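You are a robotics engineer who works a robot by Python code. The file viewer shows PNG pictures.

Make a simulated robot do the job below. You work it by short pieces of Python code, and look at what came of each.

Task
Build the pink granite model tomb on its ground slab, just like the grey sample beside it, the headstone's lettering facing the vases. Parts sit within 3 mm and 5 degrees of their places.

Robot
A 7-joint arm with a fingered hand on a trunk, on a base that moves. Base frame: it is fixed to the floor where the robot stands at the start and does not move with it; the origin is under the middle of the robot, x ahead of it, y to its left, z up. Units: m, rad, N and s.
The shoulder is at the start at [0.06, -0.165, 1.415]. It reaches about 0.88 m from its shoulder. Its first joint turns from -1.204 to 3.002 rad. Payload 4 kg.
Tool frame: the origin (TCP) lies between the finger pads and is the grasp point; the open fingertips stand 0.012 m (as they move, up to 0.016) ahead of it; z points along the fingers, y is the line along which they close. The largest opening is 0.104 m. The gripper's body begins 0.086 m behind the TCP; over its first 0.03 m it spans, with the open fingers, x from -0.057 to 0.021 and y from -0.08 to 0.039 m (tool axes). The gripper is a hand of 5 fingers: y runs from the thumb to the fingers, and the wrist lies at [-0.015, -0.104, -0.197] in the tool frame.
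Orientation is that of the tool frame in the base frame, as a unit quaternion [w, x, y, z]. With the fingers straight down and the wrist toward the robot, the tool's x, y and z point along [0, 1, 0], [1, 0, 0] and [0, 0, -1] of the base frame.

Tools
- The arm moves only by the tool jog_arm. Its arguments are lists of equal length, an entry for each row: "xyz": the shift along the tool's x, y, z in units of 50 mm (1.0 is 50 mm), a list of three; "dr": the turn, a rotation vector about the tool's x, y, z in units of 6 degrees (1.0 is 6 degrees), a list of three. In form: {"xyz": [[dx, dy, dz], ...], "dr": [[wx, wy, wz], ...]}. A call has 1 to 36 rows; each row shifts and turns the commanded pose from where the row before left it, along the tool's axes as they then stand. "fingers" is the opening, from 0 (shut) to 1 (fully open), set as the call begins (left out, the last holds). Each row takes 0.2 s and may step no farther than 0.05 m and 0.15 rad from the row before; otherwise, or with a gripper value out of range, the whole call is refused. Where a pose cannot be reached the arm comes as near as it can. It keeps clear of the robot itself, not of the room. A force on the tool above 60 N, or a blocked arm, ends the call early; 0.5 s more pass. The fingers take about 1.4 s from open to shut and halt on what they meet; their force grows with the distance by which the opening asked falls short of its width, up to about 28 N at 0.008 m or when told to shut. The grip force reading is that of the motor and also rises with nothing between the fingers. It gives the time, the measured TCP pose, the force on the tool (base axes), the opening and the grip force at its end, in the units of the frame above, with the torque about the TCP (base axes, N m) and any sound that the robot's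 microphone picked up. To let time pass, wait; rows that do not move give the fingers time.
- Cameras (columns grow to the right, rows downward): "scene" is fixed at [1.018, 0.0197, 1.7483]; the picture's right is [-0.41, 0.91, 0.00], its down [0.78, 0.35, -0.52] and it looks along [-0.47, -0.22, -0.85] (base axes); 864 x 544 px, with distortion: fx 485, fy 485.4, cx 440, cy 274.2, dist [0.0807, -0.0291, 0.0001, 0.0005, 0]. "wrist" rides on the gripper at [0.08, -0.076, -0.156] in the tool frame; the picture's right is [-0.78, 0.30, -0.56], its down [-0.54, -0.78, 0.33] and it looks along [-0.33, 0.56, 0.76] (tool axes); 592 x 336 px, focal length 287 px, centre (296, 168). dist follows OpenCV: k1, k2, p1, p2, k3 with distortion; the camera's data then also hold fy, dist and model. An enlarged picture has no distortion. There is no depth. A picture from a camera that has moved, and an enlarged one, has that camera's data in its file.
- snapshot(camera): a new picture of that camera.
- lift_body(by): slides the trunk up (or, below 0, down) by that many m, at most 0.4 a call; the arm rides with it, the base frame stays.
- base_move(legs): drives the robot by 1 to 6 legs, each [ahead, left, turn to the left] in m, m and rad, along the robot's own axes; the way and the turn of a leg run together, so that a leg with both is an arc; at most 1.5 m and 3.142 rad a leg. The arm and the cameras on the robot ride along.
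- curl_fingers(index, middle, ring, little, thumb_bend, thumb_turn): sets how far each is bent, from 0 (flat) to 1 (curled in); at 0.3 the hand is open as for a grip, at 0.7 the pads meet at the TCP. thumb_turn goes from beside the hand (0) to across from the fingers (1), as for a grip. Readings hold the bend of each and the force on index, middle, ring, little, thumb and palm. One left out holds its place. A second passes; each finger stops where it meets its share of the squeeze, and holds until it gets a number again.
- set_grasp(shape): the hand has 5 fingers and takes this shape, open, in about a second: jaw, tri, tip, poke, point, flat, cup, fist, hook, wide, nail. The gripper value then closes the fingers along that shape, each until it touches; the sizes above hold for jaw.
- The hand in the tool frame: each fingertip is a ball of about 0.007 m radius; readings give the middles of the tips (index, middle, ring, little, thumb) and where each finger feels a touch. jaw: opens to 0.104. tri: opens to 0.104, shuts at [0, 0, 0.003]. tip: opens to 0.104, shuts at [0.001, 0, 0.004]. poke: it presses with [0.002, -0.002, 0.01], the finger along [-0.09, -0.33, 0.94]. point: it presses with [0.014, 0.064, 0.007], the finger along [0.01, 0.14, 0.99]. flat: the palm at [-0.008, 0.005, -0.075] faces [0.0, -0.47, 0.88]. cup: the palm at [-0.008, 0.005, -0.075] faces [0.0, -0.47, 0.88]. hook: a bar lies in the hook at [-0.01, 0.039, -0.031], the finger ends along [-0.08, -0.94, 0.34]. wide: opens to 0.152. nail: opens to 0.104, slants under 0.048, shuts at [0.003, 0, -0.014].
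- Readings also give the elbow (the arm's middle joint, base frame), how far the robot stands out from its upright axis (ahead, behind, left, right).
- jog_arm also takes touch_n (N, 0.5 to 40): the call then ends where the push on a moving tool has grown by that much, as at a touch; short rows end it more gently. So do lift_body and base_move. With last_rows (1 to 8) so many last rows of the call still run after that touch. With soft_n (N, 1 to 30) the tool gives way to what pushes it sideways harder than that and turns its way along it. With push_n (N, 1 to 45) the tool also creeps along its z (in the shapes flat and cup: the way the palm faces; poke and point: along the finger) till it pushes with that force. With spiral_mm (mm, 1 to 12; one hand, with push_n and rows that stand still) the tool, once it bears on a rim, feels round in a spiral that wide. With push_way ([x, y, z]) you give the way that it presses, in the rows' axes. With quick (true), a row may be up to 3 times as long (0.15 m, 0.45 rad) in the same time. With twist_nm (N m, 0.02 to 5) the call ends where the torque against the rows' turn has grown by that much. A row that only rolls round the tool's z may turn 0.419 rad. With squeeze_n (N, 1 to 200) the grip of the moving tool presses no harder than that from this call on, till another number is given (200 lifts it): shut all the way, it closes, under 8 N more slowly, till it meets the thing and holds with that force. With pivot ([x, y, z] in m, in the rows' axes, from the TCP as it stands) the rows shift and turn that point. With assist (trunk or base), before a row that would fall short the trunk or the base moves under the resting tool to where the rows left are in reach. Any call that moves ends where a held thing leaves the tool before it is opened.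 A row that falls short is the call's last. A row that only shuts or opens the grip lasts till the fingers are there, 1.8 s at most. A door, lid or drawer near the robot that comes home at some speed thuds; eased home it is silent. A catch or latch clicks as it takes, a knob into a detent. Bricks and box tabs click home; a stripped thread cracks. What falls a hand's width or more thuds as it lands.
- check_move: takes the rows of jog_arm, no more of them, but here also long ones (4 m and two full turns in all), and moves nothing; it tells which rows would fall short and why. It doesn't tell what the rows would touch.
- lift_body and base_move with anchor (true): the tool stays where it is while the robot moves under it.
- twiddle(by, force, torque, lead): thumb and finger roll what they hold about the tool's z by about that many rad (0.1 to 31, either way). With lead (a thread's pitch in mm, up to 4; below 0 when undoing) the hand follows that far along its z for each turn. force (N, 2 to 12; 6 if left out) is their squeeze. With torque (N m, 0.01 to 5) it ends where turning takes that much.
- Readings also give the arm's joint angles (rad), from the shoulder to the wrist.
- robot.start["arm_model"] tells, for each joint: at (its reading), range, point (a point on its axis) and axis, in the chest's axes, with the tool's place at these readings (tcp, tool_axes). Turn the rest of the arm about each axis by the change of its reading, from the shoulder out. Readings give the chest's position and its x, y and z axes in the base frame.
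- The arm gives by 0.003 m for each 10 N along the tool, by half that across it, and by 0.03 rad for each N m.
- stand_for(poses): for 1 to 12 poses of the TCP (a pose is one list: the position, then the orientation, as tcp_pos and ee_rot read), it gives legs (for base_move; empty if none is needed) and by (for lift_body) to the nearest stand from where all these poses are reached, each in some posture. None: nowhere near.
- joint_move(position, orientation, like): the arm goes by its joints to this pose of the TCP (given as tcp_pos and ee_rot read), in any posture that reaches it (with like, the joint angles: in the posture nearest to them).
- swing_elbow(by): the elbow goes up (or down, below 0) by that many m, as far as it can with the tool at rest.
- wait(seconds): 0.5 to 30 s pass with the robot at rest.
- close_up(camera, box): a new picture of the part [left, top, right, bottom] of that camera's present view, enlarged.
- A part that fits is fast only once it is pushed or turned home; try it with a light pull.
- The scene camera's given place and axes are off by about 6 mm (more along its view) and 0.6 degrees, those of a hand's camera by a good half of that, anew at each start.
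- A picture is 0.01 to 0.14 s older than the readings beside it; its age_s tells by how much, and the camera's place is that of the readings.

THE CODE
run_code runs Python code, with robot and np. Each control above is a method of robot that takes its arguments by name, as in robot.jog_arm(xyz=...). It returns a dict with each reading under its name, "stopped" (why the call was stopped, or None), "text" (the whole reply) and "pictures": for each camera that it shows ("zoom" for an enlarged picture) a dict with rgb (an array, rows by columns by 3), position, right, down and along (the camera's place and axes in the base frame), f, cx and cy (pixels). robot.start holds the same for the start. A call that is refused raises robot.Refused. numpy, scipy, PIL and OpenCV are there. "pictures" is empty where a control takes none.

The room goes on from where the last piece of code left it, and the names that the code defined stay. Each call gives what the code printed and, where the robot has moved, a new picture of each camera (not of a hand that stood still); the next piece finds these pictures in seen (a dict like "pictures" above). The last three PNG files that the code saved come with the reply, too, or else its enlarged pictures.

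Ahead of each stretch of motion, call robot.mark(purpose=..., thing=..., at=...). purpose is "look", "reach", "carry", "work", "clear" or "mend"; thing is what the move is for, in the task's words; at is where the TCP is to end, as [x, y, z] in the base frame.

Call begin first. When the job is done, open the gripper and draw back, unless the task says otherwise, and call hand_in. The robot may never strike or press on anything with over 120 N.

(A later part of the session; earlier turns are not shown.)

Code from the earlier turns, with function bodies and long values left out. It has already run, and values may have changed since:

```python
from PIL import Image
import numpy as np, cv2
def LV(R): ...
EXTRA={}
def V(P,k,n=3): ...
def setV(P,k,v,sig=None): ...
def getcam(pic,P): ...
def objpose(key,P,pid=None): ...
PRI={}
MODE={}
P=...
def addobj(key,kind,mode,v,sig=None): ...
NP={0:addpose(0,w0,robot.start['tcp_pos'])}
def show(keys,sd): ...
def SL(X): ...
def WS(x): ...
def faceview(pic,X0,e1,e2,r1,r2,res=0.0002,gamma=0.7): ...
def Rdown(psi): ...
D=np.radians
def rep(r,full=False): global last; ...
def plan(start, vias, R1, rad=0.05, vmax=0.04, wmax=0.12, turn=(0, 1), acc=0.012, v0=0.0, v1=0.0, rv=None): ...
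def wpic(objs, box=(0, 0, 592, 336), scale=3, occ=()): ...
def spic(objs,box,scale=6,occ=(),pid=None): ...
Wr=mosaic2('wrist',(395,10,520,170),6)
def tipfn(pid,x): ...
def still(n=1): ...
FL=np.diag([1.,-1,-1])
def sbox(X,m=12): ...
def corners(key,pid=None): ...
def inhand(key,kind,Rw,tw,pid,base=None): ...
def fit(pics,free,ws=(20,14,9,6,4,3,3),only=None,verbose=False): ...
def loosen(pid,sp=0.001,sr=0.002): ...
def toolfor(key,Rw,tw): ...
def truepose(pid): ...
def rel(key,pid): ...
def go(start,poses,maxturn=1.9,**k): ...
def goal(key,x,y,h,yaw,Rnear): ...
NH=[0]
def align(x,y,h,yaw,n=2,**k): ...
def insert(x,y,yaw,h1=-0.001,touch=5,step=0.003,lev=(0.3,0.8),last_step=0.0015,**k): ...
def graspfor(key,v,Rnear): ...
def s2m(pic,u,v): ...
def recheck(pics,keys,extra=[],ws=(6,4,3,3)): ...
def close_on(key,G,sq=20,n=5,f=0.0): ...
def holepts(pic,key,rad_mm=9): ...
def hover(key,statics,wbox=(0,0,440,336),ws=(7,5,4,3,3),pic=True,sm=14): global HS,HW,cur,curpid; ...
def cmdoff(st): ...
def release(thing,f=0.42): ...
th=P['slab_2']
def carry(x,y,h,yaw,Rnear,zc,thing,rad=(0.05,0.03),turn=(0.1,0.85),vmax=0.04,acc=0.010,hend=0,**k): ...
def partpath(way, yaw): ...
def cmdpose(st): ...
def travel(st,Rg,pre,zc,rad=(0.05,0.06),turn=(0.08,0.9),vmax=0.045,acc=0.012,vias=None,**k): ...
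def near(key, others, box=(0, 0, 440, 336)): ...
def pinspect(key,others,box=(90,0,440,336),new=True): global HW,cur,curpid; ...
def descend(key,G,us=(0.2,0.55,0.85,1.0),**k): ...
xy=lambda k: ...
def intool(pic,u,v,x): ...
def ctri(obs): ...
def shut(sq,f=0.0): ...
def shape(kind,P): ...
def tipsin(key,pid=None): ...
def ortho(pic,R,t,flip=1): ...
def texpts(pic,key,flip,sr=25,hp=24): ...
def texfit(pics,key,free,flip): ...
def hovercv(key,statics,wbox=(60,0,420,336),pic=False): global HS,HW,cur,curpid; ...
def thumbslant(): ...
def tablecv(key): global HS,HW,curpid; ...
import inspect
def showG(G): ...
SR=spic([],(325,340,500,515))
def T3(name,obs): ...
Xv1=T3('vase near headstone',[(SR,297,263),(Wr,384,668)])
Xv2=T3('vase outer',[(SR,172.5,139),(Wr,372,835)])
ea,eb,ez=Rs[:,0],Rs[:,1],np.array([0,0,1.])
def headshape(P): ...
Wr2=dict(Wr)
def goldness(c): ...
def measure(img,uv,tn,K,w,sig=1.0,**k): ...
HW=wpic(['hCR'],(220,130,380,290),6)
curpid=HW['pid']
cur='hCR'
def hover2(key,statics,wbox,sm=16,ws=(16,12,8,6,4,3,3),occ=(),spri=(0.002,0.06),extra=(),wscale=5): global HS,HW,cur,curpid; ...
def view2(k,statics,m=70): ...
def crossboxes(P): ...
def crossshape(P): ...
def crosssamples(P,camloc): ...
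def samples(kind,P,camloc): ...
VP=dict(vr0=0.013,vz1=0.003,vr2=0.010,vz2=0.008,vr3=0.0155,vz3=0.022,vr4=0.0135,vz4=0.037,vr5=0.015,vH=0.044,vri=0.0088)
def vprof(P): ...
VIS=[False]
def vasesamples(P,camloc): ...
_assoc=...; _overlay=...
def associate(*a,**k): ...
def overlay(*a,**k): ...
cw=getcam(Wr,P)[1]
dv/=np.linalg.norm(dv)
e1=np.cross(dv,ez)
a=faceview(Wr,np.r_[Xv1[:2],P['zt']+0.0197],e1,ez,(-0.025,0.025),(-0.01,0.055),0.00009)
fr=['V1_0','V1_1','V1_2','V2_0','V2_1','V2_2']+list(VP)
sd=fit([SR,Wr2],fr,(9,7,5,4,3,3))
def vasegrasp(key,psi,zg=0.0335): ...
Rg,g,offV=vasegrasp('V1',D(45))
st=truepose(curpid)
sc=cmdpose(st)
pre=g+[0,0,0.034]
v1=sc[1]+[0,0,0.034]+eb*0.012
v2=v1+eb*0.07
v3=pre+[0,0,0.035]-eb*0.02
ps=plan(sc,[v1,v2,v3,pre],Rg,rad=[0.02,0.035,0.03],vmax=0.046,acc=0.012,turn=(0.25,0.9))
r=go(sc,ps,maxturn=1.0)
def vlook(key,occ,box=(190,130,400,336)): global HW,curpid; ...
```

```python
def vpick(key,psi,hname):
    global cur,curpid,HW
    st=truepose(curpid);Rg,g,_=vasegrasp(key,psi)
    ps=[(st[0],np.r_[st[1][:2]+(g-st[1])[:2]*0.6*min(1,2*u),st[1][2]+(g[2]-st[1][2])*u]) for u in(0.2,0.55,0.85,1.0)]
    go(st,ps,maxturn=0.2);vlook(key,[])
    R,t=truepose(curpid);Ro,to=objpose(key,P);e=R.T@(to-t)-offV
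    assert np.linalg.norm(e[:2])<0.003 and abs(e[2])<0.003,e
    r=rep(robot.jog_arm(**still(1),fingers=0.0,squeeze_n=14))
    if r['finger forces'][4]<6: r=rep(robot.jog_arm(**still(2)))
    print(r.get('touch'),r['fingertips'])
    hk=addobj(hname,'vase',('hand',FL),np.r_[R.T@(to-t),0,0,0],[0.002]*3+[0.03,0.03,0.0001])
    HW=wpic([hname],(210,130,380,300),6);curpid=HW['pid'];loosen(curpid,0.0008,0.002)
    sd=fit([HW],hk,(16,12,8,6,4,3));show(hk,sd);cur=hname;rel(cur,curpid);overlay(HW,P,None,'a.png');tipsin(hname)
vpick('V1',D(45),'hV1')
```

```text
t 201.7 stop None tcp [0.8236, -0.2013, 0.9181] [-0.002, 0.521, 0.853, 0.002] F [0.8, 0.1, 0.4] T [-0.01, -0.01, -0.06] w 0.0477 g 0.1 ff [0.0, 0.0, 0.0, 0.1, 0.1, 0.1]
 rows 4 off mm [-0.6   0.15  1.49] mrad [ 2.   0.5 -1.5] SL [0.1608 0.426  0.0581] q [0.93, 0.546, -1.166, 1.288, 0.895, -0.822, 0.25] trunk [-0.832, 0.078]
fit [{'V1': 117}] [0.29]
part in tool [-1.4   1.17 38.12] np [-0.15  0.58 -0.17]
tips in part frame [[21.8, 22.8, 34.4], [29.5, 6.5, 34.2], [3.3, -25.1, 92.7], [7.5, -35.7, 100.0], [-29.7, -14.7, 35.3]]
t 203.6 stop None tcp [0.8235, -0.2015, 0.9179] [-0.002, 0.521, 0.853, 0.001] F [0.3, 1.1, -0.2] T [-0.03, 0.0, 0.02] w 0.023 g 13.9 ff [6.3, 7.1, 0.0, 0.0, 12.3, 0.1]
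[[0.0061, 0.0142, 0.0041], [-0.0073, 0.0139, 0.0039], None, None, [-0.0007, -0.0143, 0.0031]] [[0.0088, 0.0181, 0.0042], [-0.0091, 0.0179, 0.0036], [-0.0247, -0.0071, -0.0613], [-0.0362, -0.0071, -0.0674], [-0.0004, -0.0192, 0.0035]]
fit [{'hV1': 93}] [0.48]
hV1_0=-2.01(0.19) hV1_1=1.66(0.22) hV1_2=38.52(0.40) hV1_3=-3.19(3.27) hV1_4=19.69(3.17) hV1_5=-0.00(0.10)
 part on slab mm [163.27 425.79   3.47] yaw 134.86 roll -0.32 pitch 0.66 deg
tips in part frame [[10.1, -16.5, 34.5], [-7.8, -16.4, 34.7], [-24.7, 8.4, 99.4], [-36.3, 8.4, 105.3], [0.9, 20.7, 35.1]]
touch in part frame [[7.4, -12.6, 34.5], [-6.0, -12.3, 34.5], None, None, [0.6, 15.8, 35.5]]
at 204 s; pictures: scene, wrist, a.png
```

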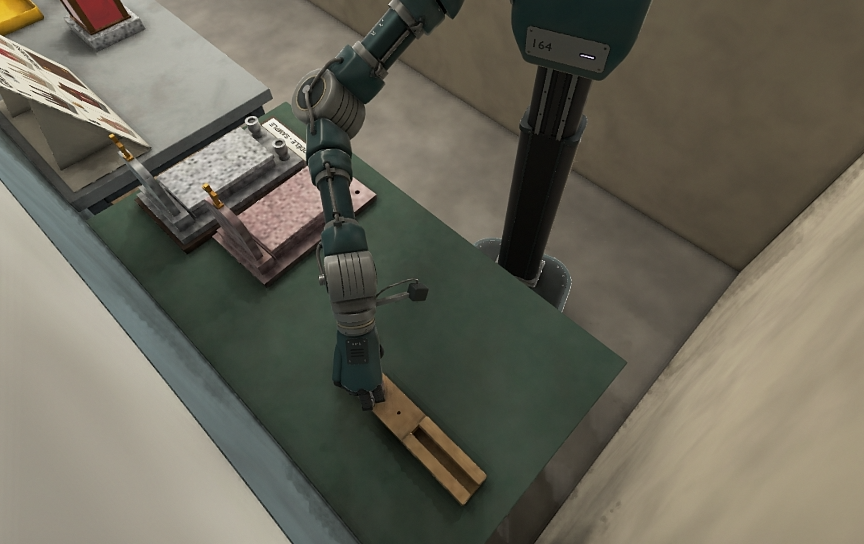

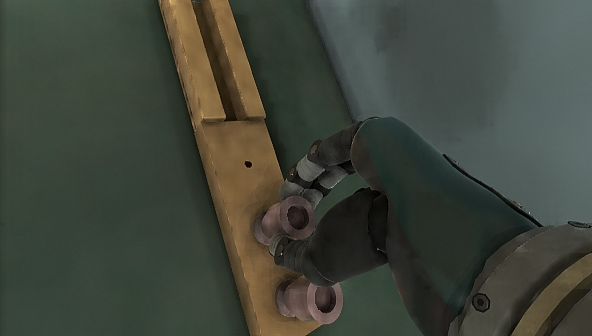

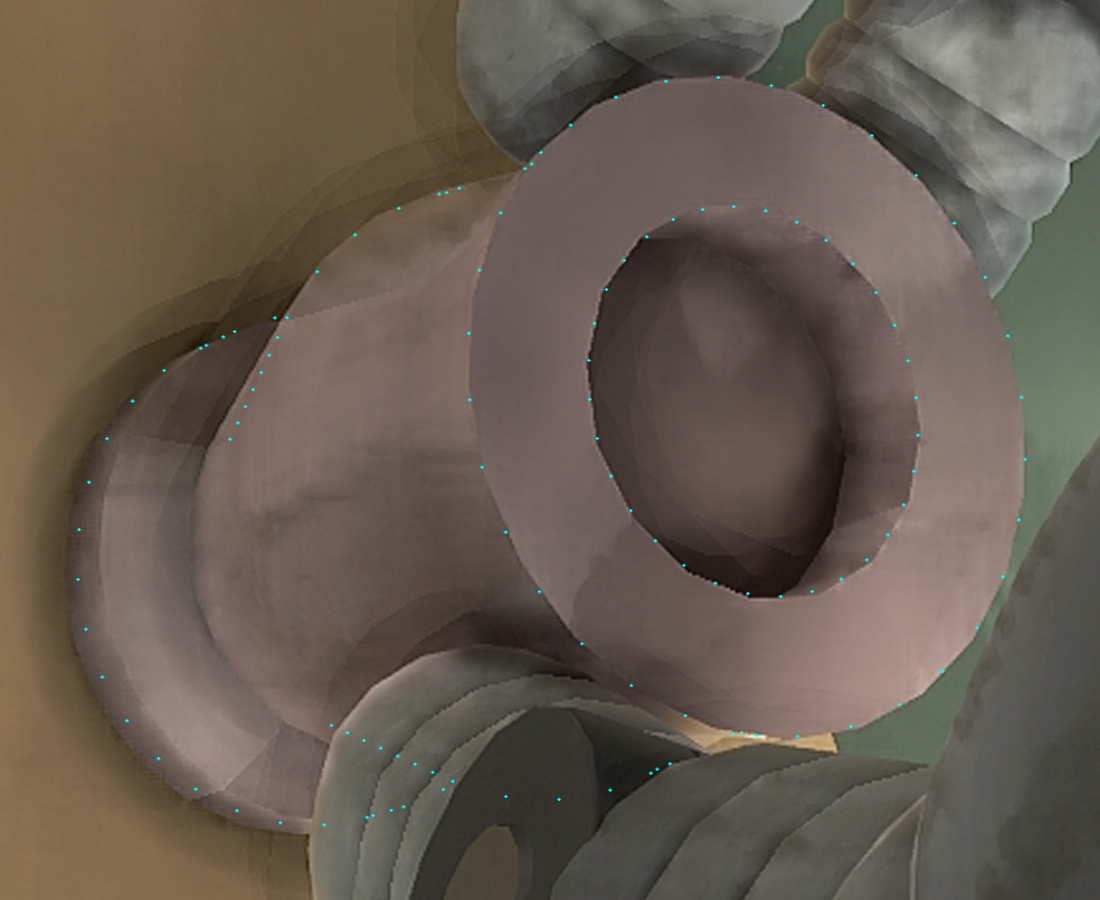

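```python
src=inspect.getsource(vasesamples).replace("Q2=X[sl,None]-dv[sl,None]*np.arange(0.0005,0.07,0.0005)","Q2=X[sl,None]-dv[sl,None]*np.arange(0.0005,0.07 if j==1 else 0.004,0.0005)")
exec(src)
def vcarry(y,v0):
    setV(P,cur+'_',v0,[0.002]*3+[0.03,0.03,0.0001])
    st=truepose(curpid);Rt,pt=goal(cur,P['vx'],y,0.022,0.0,Rdown(th+D(90)));print(SL(pt),np.degrees(LV(Rt@st[0].T)))
    robot.mark(purpose='carry',thing='vase',at=(pt-[0,0,0.022]).tolist())
    sc=cmdpose(st)
    ps0=[(sc[0],sc[1]+[0,0,z]) for z in(0.002,0.007,0.015,0.026)]
    v1=sc[1]+[0,0,0.070];v2=pt+[0,0,0.042]
    ps=ps0+plan(ps0[-1],[v1,v2,pt],Rt,rad=[0.025,0.025],vmax=0.046,acc=0.010,turn=(0.1,0.8),v0=0.012)
    v=V(P,cur+'_',6);print([(SL(p+R@v[:3])*1000).round().tolist() for R,p in ps])
    return go(sc,ps,maxturn=1.0)
vcarry(-P['vy'],[-0.0012,0.0012,0.0381,0,0.004,0])
def vhover(key,ws=(8,5,4,3,3),wbox=(40,60,400,336),statics=('slab',),occ=('CVs',)):
    global cur,curpid,HW,HS
    statics=list(statics);occ=list(occ)
    NH[0]+=1;k=key.split('#')[0]+'#%d'%NH[0];hk=addobj(k,'vase',MODE[key],V(P,key+'_',6),[0.002]*3+[0.04,0.04,0.0001])
    HW=wpic([k]+statics,wbox,5,occ=occ);pid=HW['pid'];loosen(pid,0.0008,0.002)
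    HS=spic([k],sbox(corners(k,pid),24),pid=pid,occ=statics+occ)
    fit([HW],NP[pid],(12,8,5,4),only=statics)
    sd=fit([HW,HS],hk+NP[pid],ws);show(hk+NP[pid],sd);rel(k,pid);cur,curpid=k,pid
    view2(k,statics,m=110)
vhover(cur,ws=(14,10,7,5,4,3,3))
```

```text
[-0.1364 -0.0533  0.0759] [-0.2684 -0.0994 45.1397]
 commanded - true mm [1.04 0.54 0.26] mrad [-8.1 -1.3  2.2]
[[163.0, 427.0, 22.0], [163.0, 427.0, 27.0], [163.0, 427.0, 35.0], [163.0, 427.0, 46.0], [163.0, 427.0, 62.0], [159.0, 420.0, 85.0], [142.0, 392.0, 89.0], [119.0, 356.0, 88.0], [96.0, 319.0, 88.0], [73.0, 282.0, 87.0], [50.0, 245.0, 86.0], [27.0, 208.0, 85.0], [3.0, 171.0, 85.0], [-20.0, 133.0, 84.0], [-43.0, 96.0, 83.0], [-66.0, 59.0, 82.0], [-89.0, 22.0, 81.0], [-111.0, -14.0, 81.0], [-129.0, -41.0, 78.0], [-135.0, -52.0, 59.0], [-135.0, -52.0, 44.0], [-135.0, -52.0, 38.0]]
t 209.2 stop None tcp [0.3956, -0.5667, 0.9369] [-0.003, 0.154, 0.988, 0.0] F [-0.7, -0.5, -1.0] T [0.04, 0.01, 0.02] w 0.0227 g 13.8 ff [6.1, 7.4, 0.0, 0.0, 12.4, 0.1]
 rows 22 off mm [ 0.69 -0.11  0.65] mrad [ 3.4  2.7 -0.4] SL [-0.1357 -0.0532  0.0766] q [0.674, 1.817, -1.597, 1.714, 2.648, -0.819, -2.159] trunk [-0.832, 0.078]
fit [{'slab': 124}] [0.34]
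fit [{'hV1#46': 102, 'slab': 124}, {'hV1#46': 78}] [0.35, 0.27]
hV1#46_0=-1.32(0.12) hV1#46_1=0.62(0.13) hV1#46_2=38.03(0.20) hV1#46_3=10.58(2.71) hV1#46_4=6.95(2.56) hV1#46_5=-0.00(0.10) nr78_0=-0.41(1.38) nr78_1=-0.74(1.54) nr78_2=-0.16(0.57) np78_0=-0.50(0.13) np78_1=-0.60(0.09) np78_2=0.68(0.25)
 part on slab mm [-134.93  -53.18   23.4 ] yaw 179.97 roll 0.48 pitch 0.01 deg
at 209 s; pictures: scene, wrist, a.png
```

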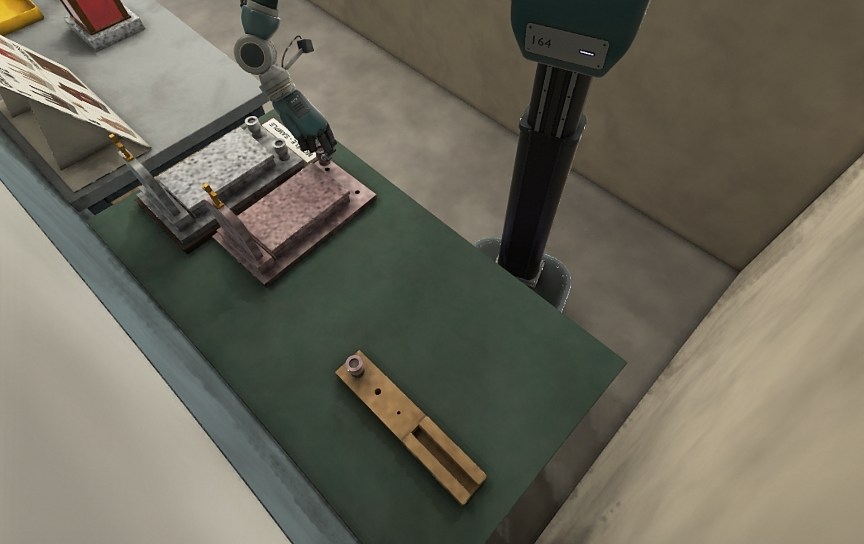

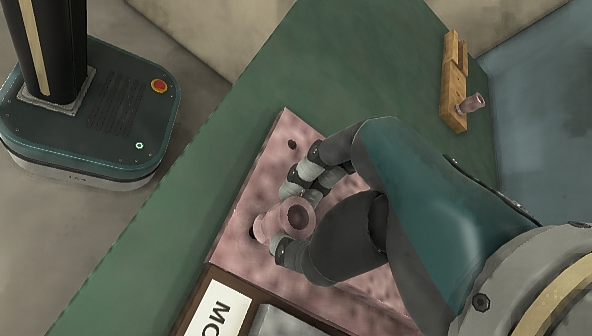

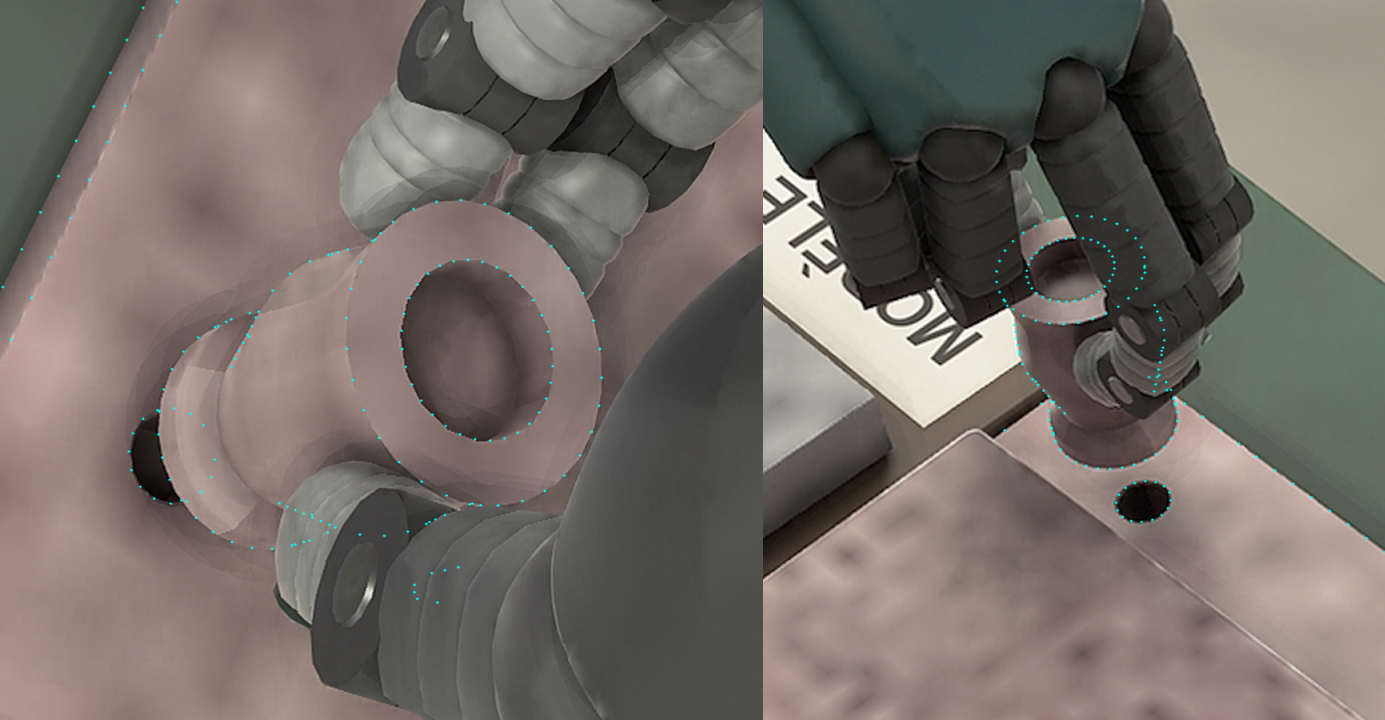

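```python
st=truepose(curpid);Ro,to=objpose(cur,P,curpid);dxy=WS([P['vx'],-P['vy'],0])-to;dxy[2]=0
ps=[(st[0],st[1]+dxy*u-[0,0,z/1000]) for u,z in((0.7,2.5),(1,7),(1,9.5))]
r=go(st,ps,maxturn=0.2,touch_n=3.5)
vhover(cur)
```

```text
t 210.3 stop None tcp [0.3949, -0.5653, 0.927] [-0.002, 0.155, 0.988, 0.002] F [0.4, 0.3, -0.1] T [-0.03, 0.01, 0.02] w 0.0227 g 13.9 ff [6.2, 7.4, 0.0, 0.0, 12.4, 0.0]
 rows 3 off mm [-0.77  1.13 -1.41] mrad [-1.2  1.3  1. ] SL [-0.1375 -0.0519  0.0663] q [0.674, 1.796, -1.616, 1.702, 2.658, -0.801, -2.178] trunk [-0.832, 0.078]
fit [{'slab': 118}] [0.34]
fit [{'hV1#47': 103, 'slab': 113}, {'hV1#47': 76}] [0.3, 0.24]
hV1#47_0=-1.43(0.12) hV1#47_1=0.67(0.13) hV1#47_2=38.15(0.20) hV1#47_3=10.58(2.67) hV1#47_4=7.90(2.50) hV1#47_5=-0.00(0.10) nr79_0=1.07(1.50) nr79_1=-0.18(1.65) nr79_2=-1.07(0.61) np79_0=0.33(0.12) np79_1=-0.85(0.10) np79_2=0.93(0.26)
 part on slab mm [-135.78  -51.9    13.3 ] yaw 179.97 roll 0.50 pitch 0.01 deg
at 210 s; pictures: scene, wrist, a.png
```

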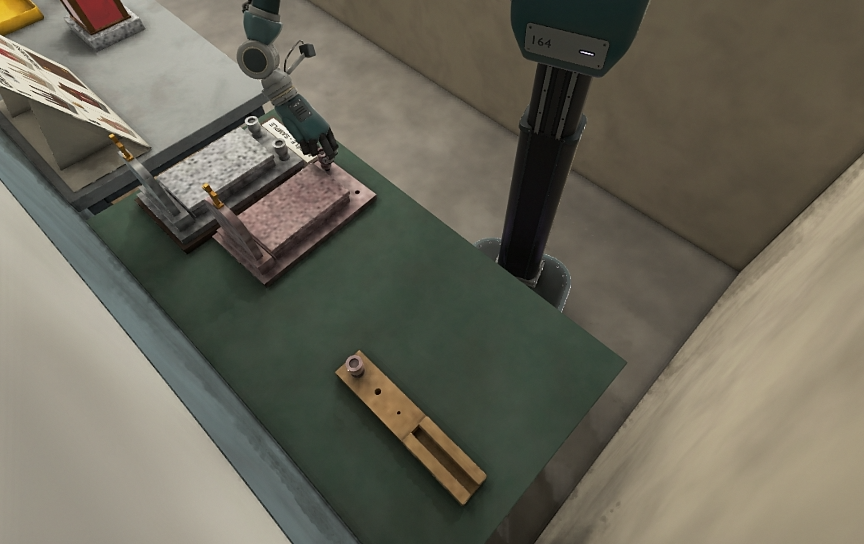

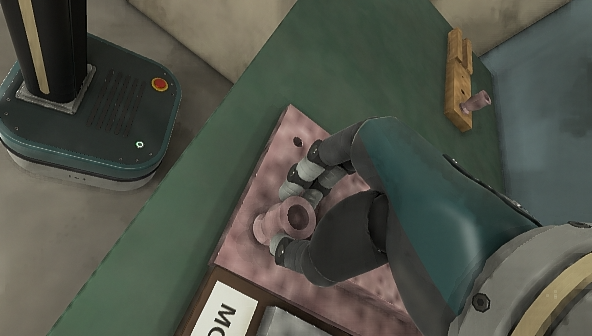

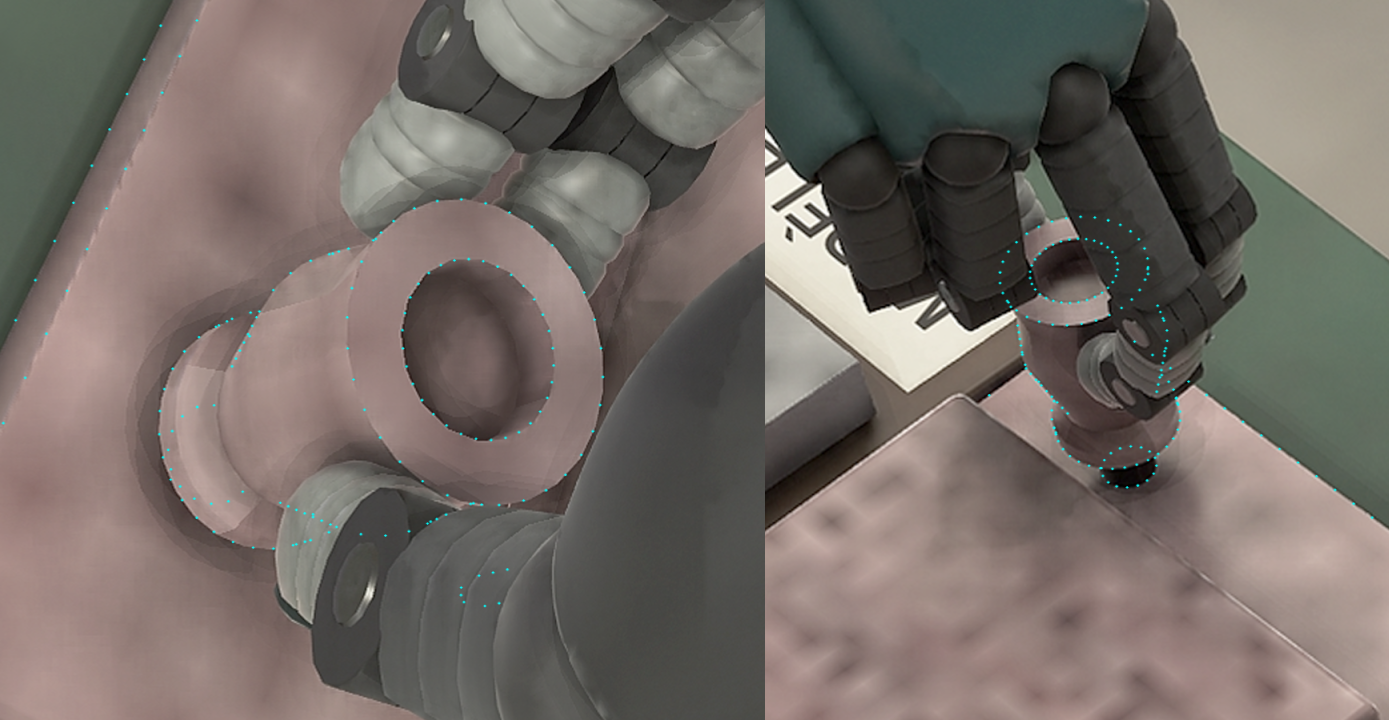

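```python
st=truepose(curpid);dxy=ea*0.0003-eb*0.0001
ps=[(st[0],st[1]+dxy-[0,0,z/1000]) for z in(1.5,3.2,5,7,9.3,11.5,13,14.3,15.3)]
r=go(st,ps,maxturn=0.2,touch_n=3.5)
vhover(cur)
```

```text
t 212.7 stop stopped in row 9: the force on the tool changed by as much as was asked; the commanded pose now lies on the row's line, as far along as the tool got tcp [0.3946, -0.5666, 0.9137] [-0.002, 0.155, 0.988, 0.002] F [0.3, -0.1, 0.1] T [0.0, 0.01, -0.02] w 0.0227 g 14.2 ff [6.3, 7.8, 0.1, 0.1, 12.9, 0.0]
 rows 9 off mm [ 0.23 -0.22  0.59] mrad [ 0.5 -0.2 -0.1] SL [-0.1363 -0.0529  0.0526] q [0.674, 1.765, -1.639, 1.67, 2.679, -0.791, -2.21] trunk [-0.835, 0.075]
fit [{'slab': 110}] [0.27]
fit [{'hV1#48': 100, 'slab': 109}, {'hV1#48': 66}] [0.34, 0.24]
hV1#48_0=-1.34(0.13) hV1#48_1=0.84(0.16) hV1#48_2=37.96(0.21) hV1#48_3=1.71(3.20) hV1#48_4=5.79(2.79) hV1#48_5=0.00(0.10) nr80_0=0.83(1.55) nr80_1=-0.45(1.67) nr80_2=-0.03(0.63) np80_0=-0.35(0.12) np80_1=-0.71(0.09) np80_2=1.29(0.26)
 part on slab mm [-135.38  -52.7     0.07] yaw 179.96 roll -0.09 pitch -0.10 deg
at 213 s; pictures: scene, wrist, a.png
```

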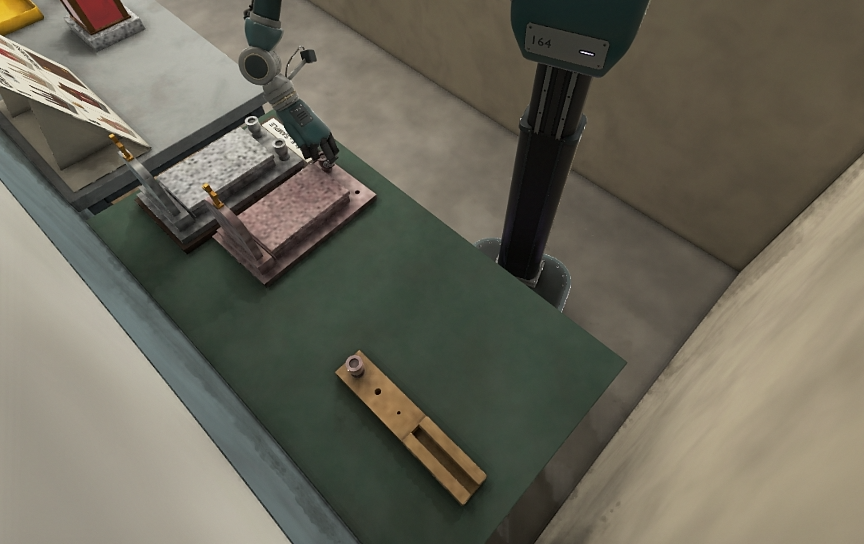

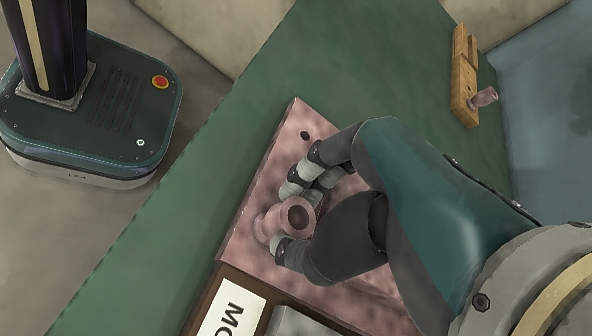

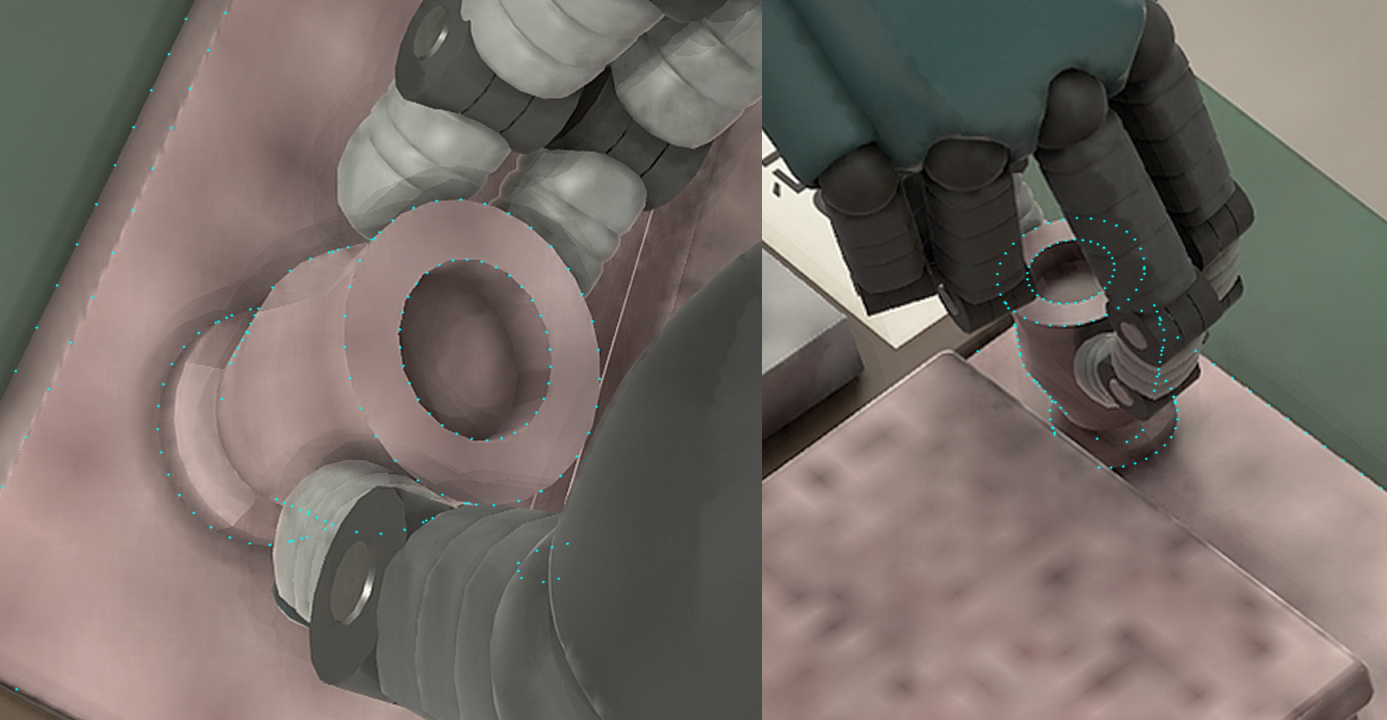

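```python
v1key,v1pid=cur,curpid
S=spic(['V2'],sbox(corners('V2'),25));p0=V(P,'V2_',3).copy();sd=fit([S],['V2_0','V2_1'],(8,5,4,3));print('V2 moved',((V(P,'V2_',3)-p0)*1000).round(2))
Rg,g,offV=vasegrasp('V2',D(90));pre=g+[0,0,0.034]
st=release('vase',0.46)
if max(last['finger forces'])>1: rep(robot.jog_arm(**still(1)))
sc=cmdpose(st)
robot.mark(purpose='reach',thing='vase',at=g.tolist())
ps=plan(sc,[sc[1]+[0,0,0.055],pre+[0,0,0.018],pre],Rg,rad=[0.022,0.016],vmax=0.046,acc=0.012,turn=(0.25,0.9))
print([(SL(p)*1000).round().tolist() for R,p in ps])
r=go(sc,ps,maxturn=0.2)
vlook('V2',[])
```

```text
fit [{'V2': 105}] [0.14]
V2 moved [ 0.02 -0.01  0.  ]
t 214.4 stop None tcp [0.3947, -0.5662, 0.9135] [-0.002, 0.155, 0.988, 0.002] F [0.2, -0.6, -0.1] T [0.02, 0.02, 0.0] w 0.0474 g 0.0 ff [0.1, 0.0, 0.1, 0.1, 0.0, 0.0]
 commanded - true mm [ 0.25  0.83 -0.2 ] mrad [-3.8 -2.4  0.5]
[[-136.0, -53.0, 61.0], [-136.0, -53.0, 78.0], [-132.0, -47.0, 104.0], [-110.0, -16.0, 109.0], [-85.0, 20.0, 109.0], [-60.0, 56.0, 109.0], [-35.0, 91.0, 109.0], [-10.0, 127.0, 109.0], [15.0, 163.0, 109.0], [40.0, 199.0, 109.0], [65.0, 234.0, 109.0], [90.0, 270.0, 109.0], [115.0, 306.0, 109.0], [137.0, 338.0, 109.0], [154.0, 361.0, 108.0], [160.0, 371.0, 97.0], [160.0, 371.0, 90.0]]
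t 218.9 stop None tcp [0.8046, -0.2523, 0.9512] [0.0, 0.154, 0.988, -0.001] F [0.0, 0.7, 0.5] T [-0.01, -0.01, -0.05] w 0.0474 g 0.0 ff [0.0, 0.0, 0.0, 0.0, 0.0, 0.0]
 rows 17 off mm [-1.73  1.45  0.38] mrad [1.3 0.8 1.3] SL [0.1583 0.3716 0.0909] q [1.075, 0.609, -1.216, 1.052, 1.751, -1.038, -1.059] trunk [-0.835, 0.075]
fit [{'V2': 114}] [0.31]
part in tool [-2.09  0.1  71.25] np [ 0.19 -0.32  0.07]
tips in part frame [[-1.2, 32.9, 66.7], [15.9, 26.9, 67.6], [19.3, -14.5, 126.9], [30.1, -18.4, 133.4], [-11.2, -29.0, 67.9]]
at 219 s; pictures: scene, wrist, a.png
```

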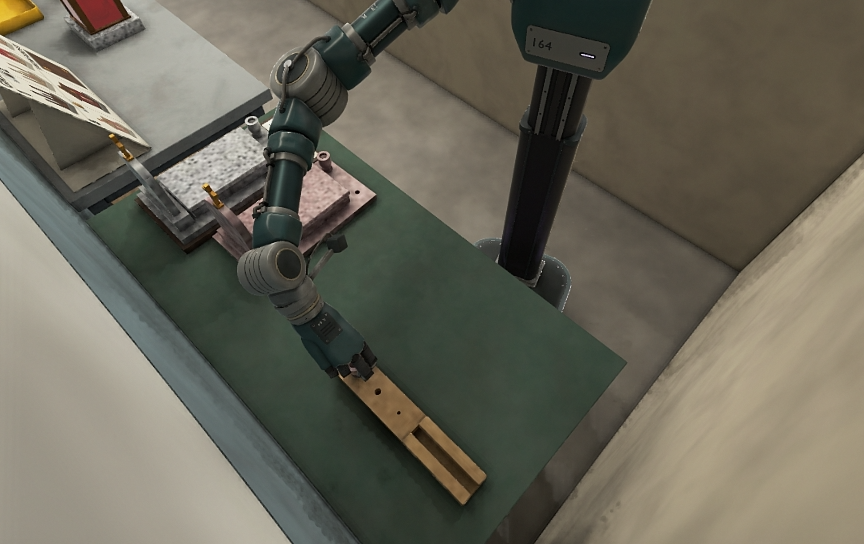

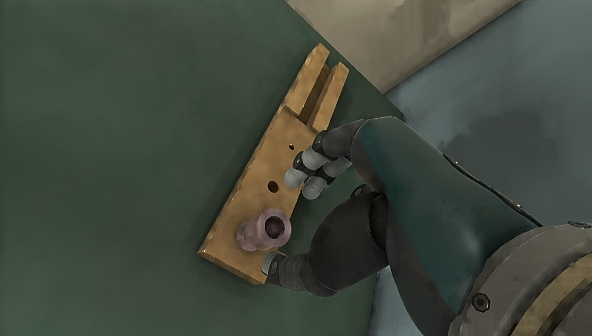

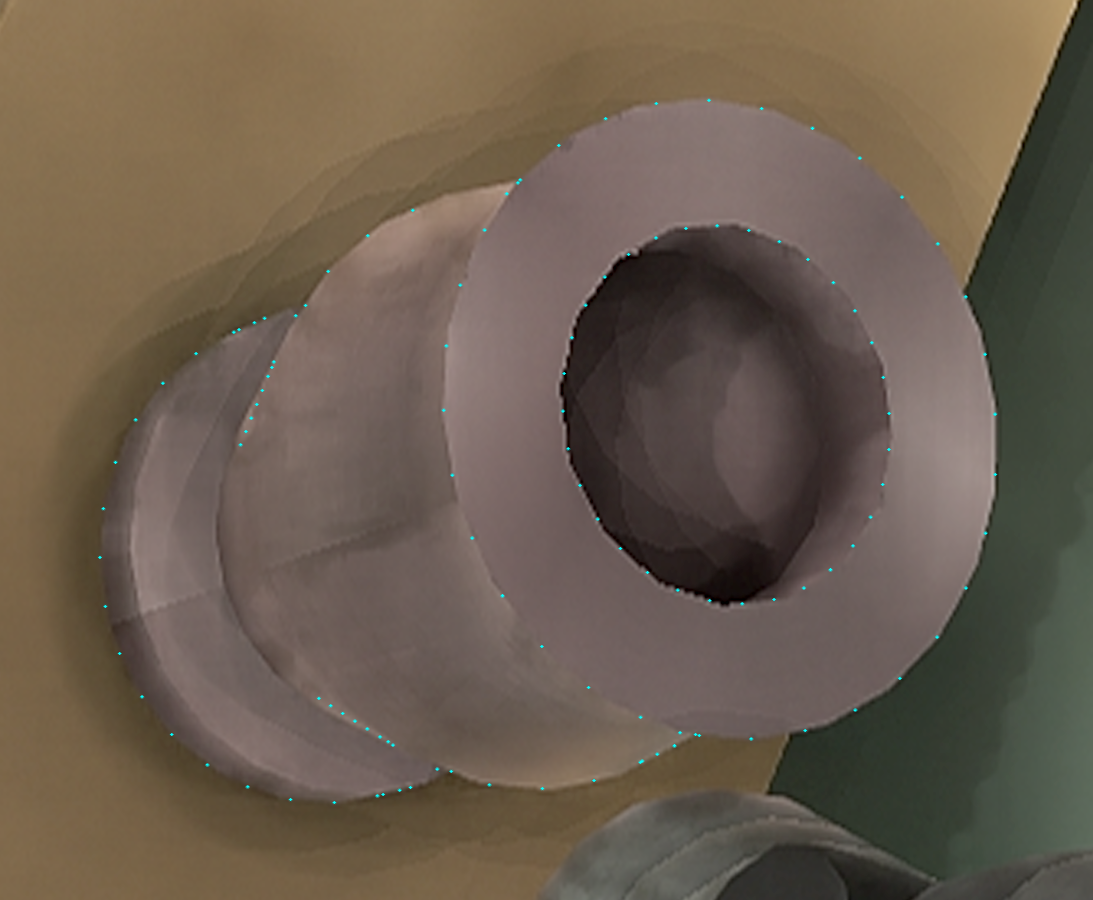

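```python
vpick('V2',D(90),'hV2')
```

```text
t 220.2 stop None tcp [0.8078, -0.2539, 0.9166] [-0.001, 0.154, 0.988, -0.001] F [-0.2, -0.3, -0.8] T [-0.01, -0.02, 0.01] w 0.0474 g 0.0 ff [0.0, 0.0, 0.0, 0.1, 0.0, 0.0]
 rows 4 off mm [ 1.39 -0.59  0.72] mrad [0.6 1.1 0.8] SL [0.1611 0.3708 0.0572] q [1.028, 0.56, -1.201, 0.956, 1.754, -1.016, -1.141] trunk [-0.835, 0.075]
fit [{'V2': 117}] [0.3]
part in tool [ 0.01  1.19 37.06] np [-0.62 -0.37 -0.46]
tips in part frame [[0.5, 31.3, 32.5], [17.5, 25.2, 33.4], [21.1, -16.1, 92.7], [31.9, -20.0, 99.2], [-9.5, -30.6, 33.7]]
t 221.9 stop None tcp [0.8078, -0.2543, 0.9164] [-0.001, 0.154, 0.988, -0.001] F [0.5, 0.5, 0.2] T [-0.02, -0.01, -0.02] w 0.0224 g 10.3 ff [4.5, 4.9, 0.1, 0.0, 9.1, 0.0]
[[0.0071, 0.0137, 0.0042], [-0.0066, 0.0141, 0.0039], None, None, [0.001, -0.0145, 0.0033]] [[0.0093, 0.0178, 0.0032], [-0.0087, 0.0173, 0.0045], [-0.025, -0.007, -0.0599], [-0.0362, -0.0086, -0.0658], [-0.0004, -0.02, 0.0027]]
fit [{'hV2': 103}] [0.34]
hV2_0=-0.25(0.16) hV2_1=0.57(0.19) hV2_2=36.41(0.37) hV2_3=11.44(2.81) hV2_4=19.98(3.02) hV2_5=0.00(0.10)
 part on slab mm [161.46 371.04   4.87] yaw -179.90 roll 0.60 pitch 1.02 deg
tips in part frame [[8.9, -16.9, 33.6], [-9.1, -16.4, 31.9], [-26.7, 8.7, 95.7], [-38.0, 10.3, 101.4], [-0.8, 20.9, 33.5]]
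touch in part frame [[6.7, -12.8, 32.5], [-7.0, -13.2, 32.5], None, None, [0.6, 15.4, 32.9]]
at 222 s; pictures: scene, wrist, a.png
```

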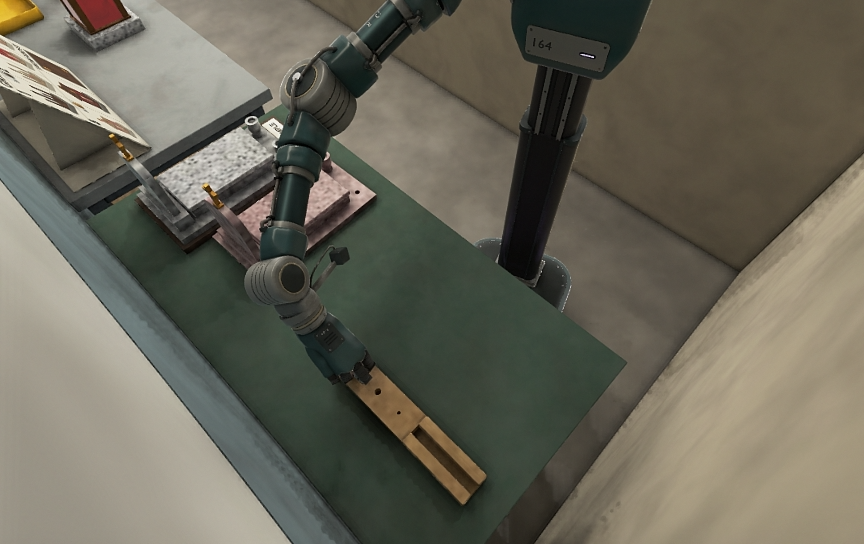

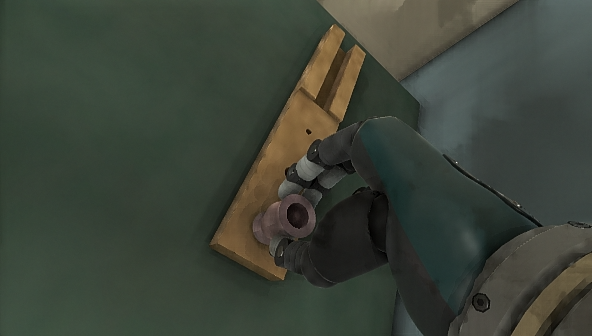

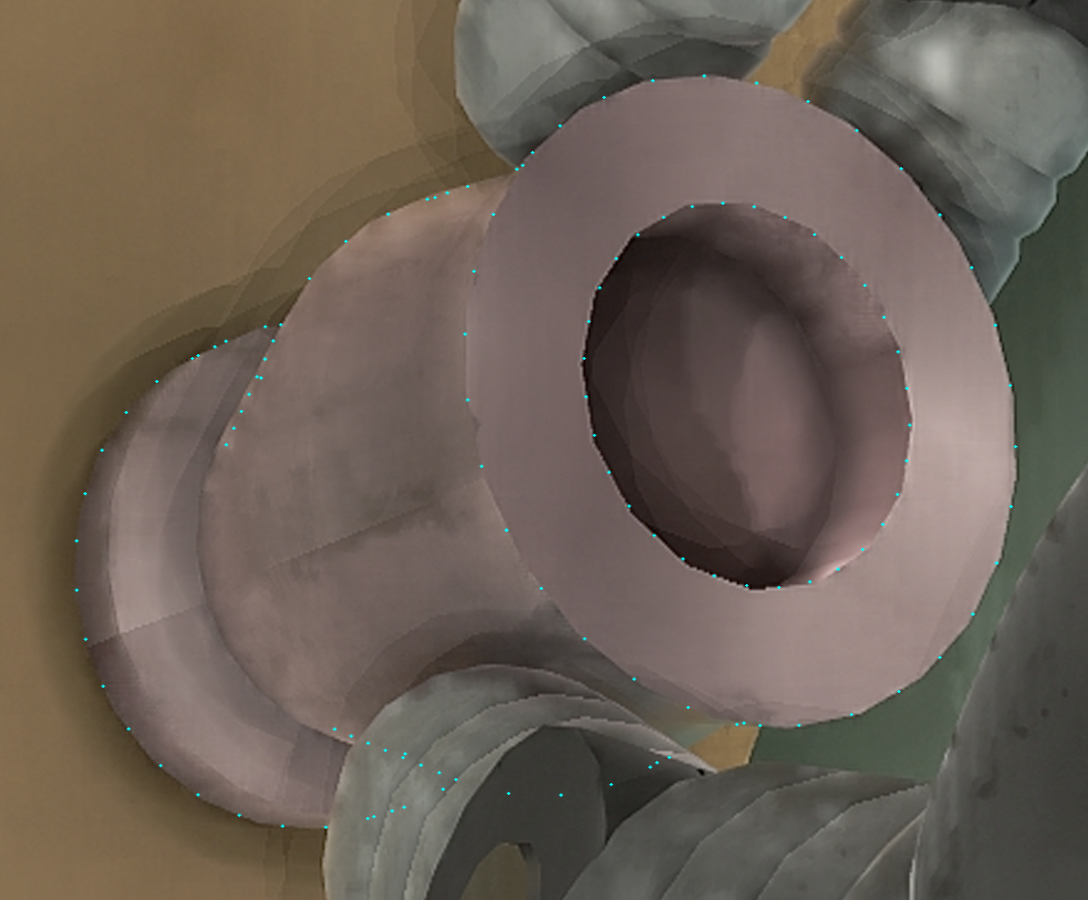

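```python
src=inspect.getsource(vcarry).replace("y,0.022,0.0","y,0.016,0.0").replace("pt-[0,0,0.022]","pt-[0,0,0.016]").replace("v1=sc[1]+[0,0,0.070];v2=pt+[0,0,0.042]","v1=sc[1]+[0,0,0.058];v2=pt+[0,0,0.044]")
exec(src)
vcarry(P['vy'],[-0.0003,0.0007,0.0369,0.008,0.012,0])
vhover(cur,ws=(14,10,7,5,4,3,3))
```

```text
[-0.1352  0.0511  0.0687] [ 0.5511  0.4145 -0.0932]
 commanded - true mm [-0.35 -0.05 -1.4 ] mrad [-1.7 -1.7 -1.9]
[[161.0, 371.0, 21.0], [161.0, 371.0, 26.0], [161.0, 371.0, 34.0], [161.0, 371.0, 45.0], [161.0, 371.0, 61.0], [149.0, 358.0, 76.0], [127.0, 334.0, 77.0], [98.0, 303.0, 77.0], [69.0, 271.0, 76.0], [39.0, 239.0, 76.0], [9.0, 208.0, 76.0], [-20.0, 176.0, 76.0], [-50.0, 144.0, 76.0], [-79.0, 112.0, 76.0], [-107.0, 82.0, 76.0], [-129.0, 59.0, 72.0], [-135.0, 52.0, 52.0], [-135.0, 52.0, 37.0], [-135.0, 52.0, 32.0]]
t 226.0 stop None tcp [0.4274, -0.4674, 0.9288] [-0.004, 0.156, 0.988, 0.006] F [-0.6, 0.0, -0.4] T [0.03, -0.02, -0.01] w 0.0216 g 13.6 ff [7.0, 6.8, 0.1, 0.0, 13.6, 0.0]
 rows 19 off mm [-0.61 -0.55 -0.33] mrad [ 0.5 -4.1 -0.6] SL [-0.1356  0.0504  0.0684] q [0.639, 1.738, -1.515, 1.953, 2.417, -0.583, -1.829] trunk [-0.835, 0.075]
fit [{'slab': 57}] [0.31]
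fit [{'hV2#49': 100, 'slab': 54}, {'hV2#49': 64}] [0.33, 0.24]
hV2#49_0=-0.32(0.14) hV2#49_1=0.44(0.17) hV2#49_2=36.38(0.31) hV2#49_3=7.27(2.76) hV2#49_4=19.06(2.77) hV2#49_5=0.00(0.10) nr84_0=1.09(1.75) nr84_1=0.86(1.69) nr84_2=-1.00(1.09) np84_0=-0.92(0.17) np84_1=0.31(0.16) np84_2=0.66(0.36)
 part on slab mm [-136.61   51.2    16.85] yaw 179.91 roll -0.18 pitch 0.55 deg
at 226 s; pictures: scene, wrist, a.png
```

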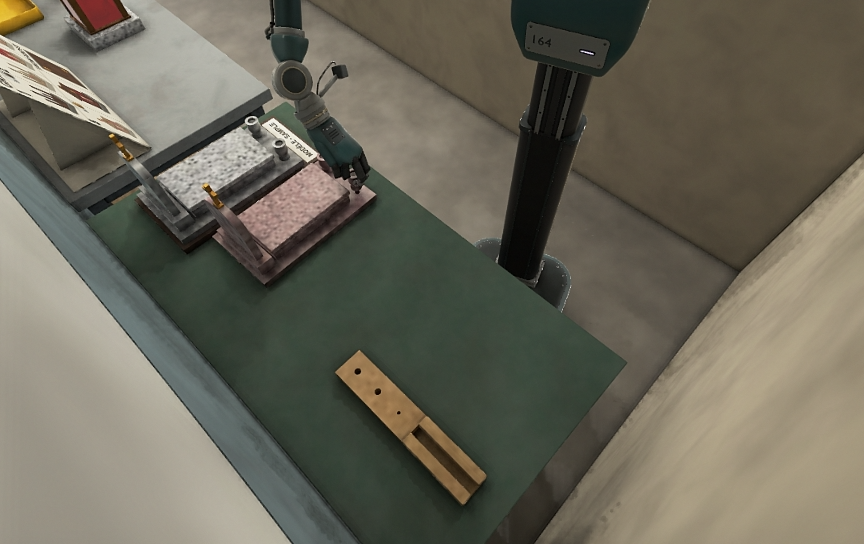

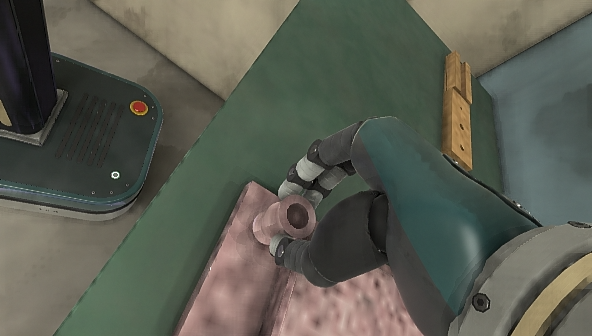

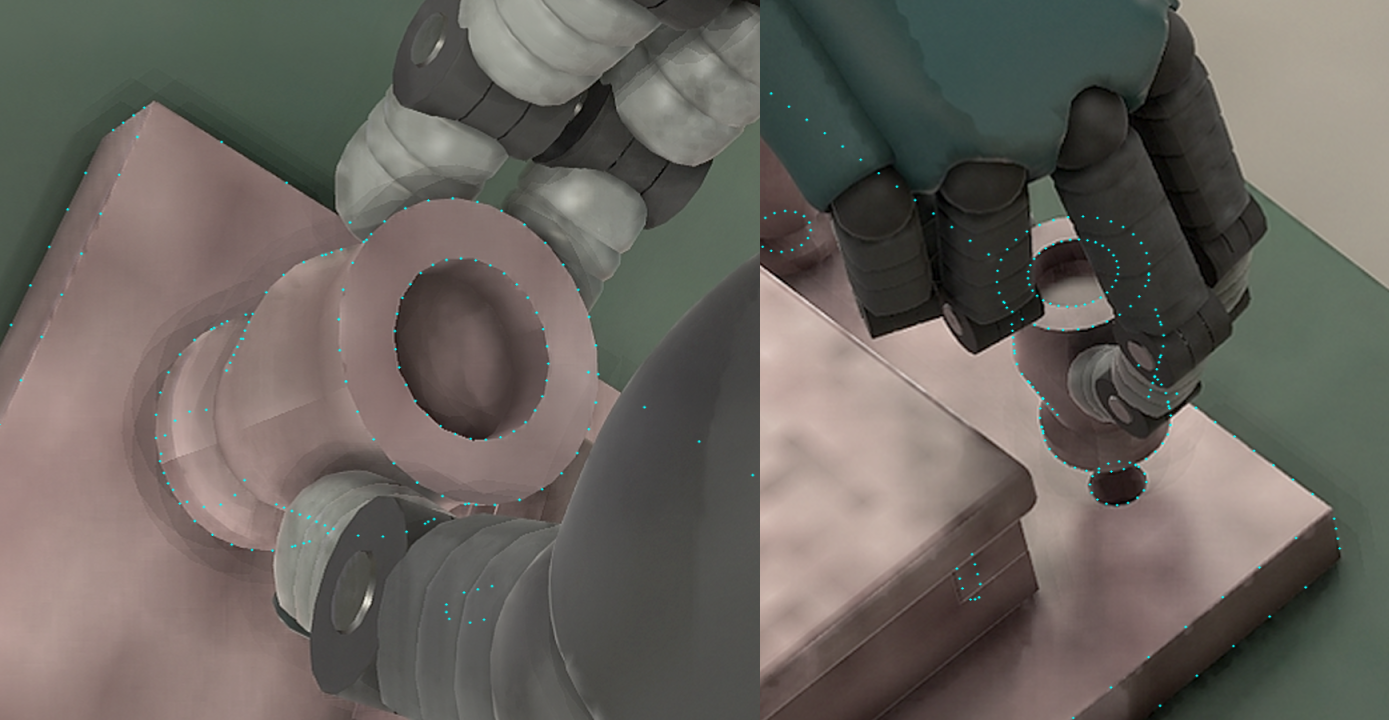

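```python
st=truepose(curpid);Ro,to=objpose(cur,P,curpid);dxy=WS([P['vx'],P['vy'],0])-to;dxy[2]=0
ps=[(st[0],st[1]+dxy*u-[0,0,z/1000]) for u,z in((0.8,1),(1,3),(1,5.5),(1,7.5),(1,9.5),(1,12),(1,14.5),(1,16.3),(1,17.7),(1,18.8))]
r=go(st,ps,maxturn=0.2,touch_n=3.5)
vhover(cur)
```

```text
t 228.8 stop stopped in row 10: the force on the tool changed by as much as was asked; the commanded pose now lies on the row's line, as far along as the tool got tcp [0.4281, -0.4674, 0.9123] [-0.004, 0.156, 0.988, 0.005] F [0.4, 0.5, -0.9] T [0.0, 0.01, 0.0] w 0.0217 g 14.1 ff [7.5, 6.9, 0.0, 0.0, 13.5, 0.0]
 rows 10 off mm [ 0.62 -0.71  2.65] mrad [-0.1  2.6 -1.1] SL [-0.1345  0.0508  0.0529] q [0.632, 1.696, -1.536, 1.913, 2.433, -0.567, -1.859] trunk [-0.836, 0.074]
fit [{'slab': 51}] [0.24]
fit [{'hV2#50': 98, 'slab': 51}, {'hV2#50': 59}] [0.29, 0.23]
hV2#50_0=-0.13(0.15) hV2#50_1=0.64(0.20) hV2#50_2=36.40(0.31) hV2#50_3=3.20(3.11) hV2#50_4=11.05(3.05) hV2#50_5=0.00(0.10) nr85_0=-0.29(1.83) nr85_1=0.02(1.81) nr85_2=0.40(1.14) np85_0=-0.28(0.17) np85_1=-0.06(0.18) np85_2=-0.48(0.35)
 part on slab mm [-135.07   51.59    0.2 ] yaw 179.87 roll -0.35 pitch -0.04 deg
at 229 s; pictures: scene, wrist, a.png
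```

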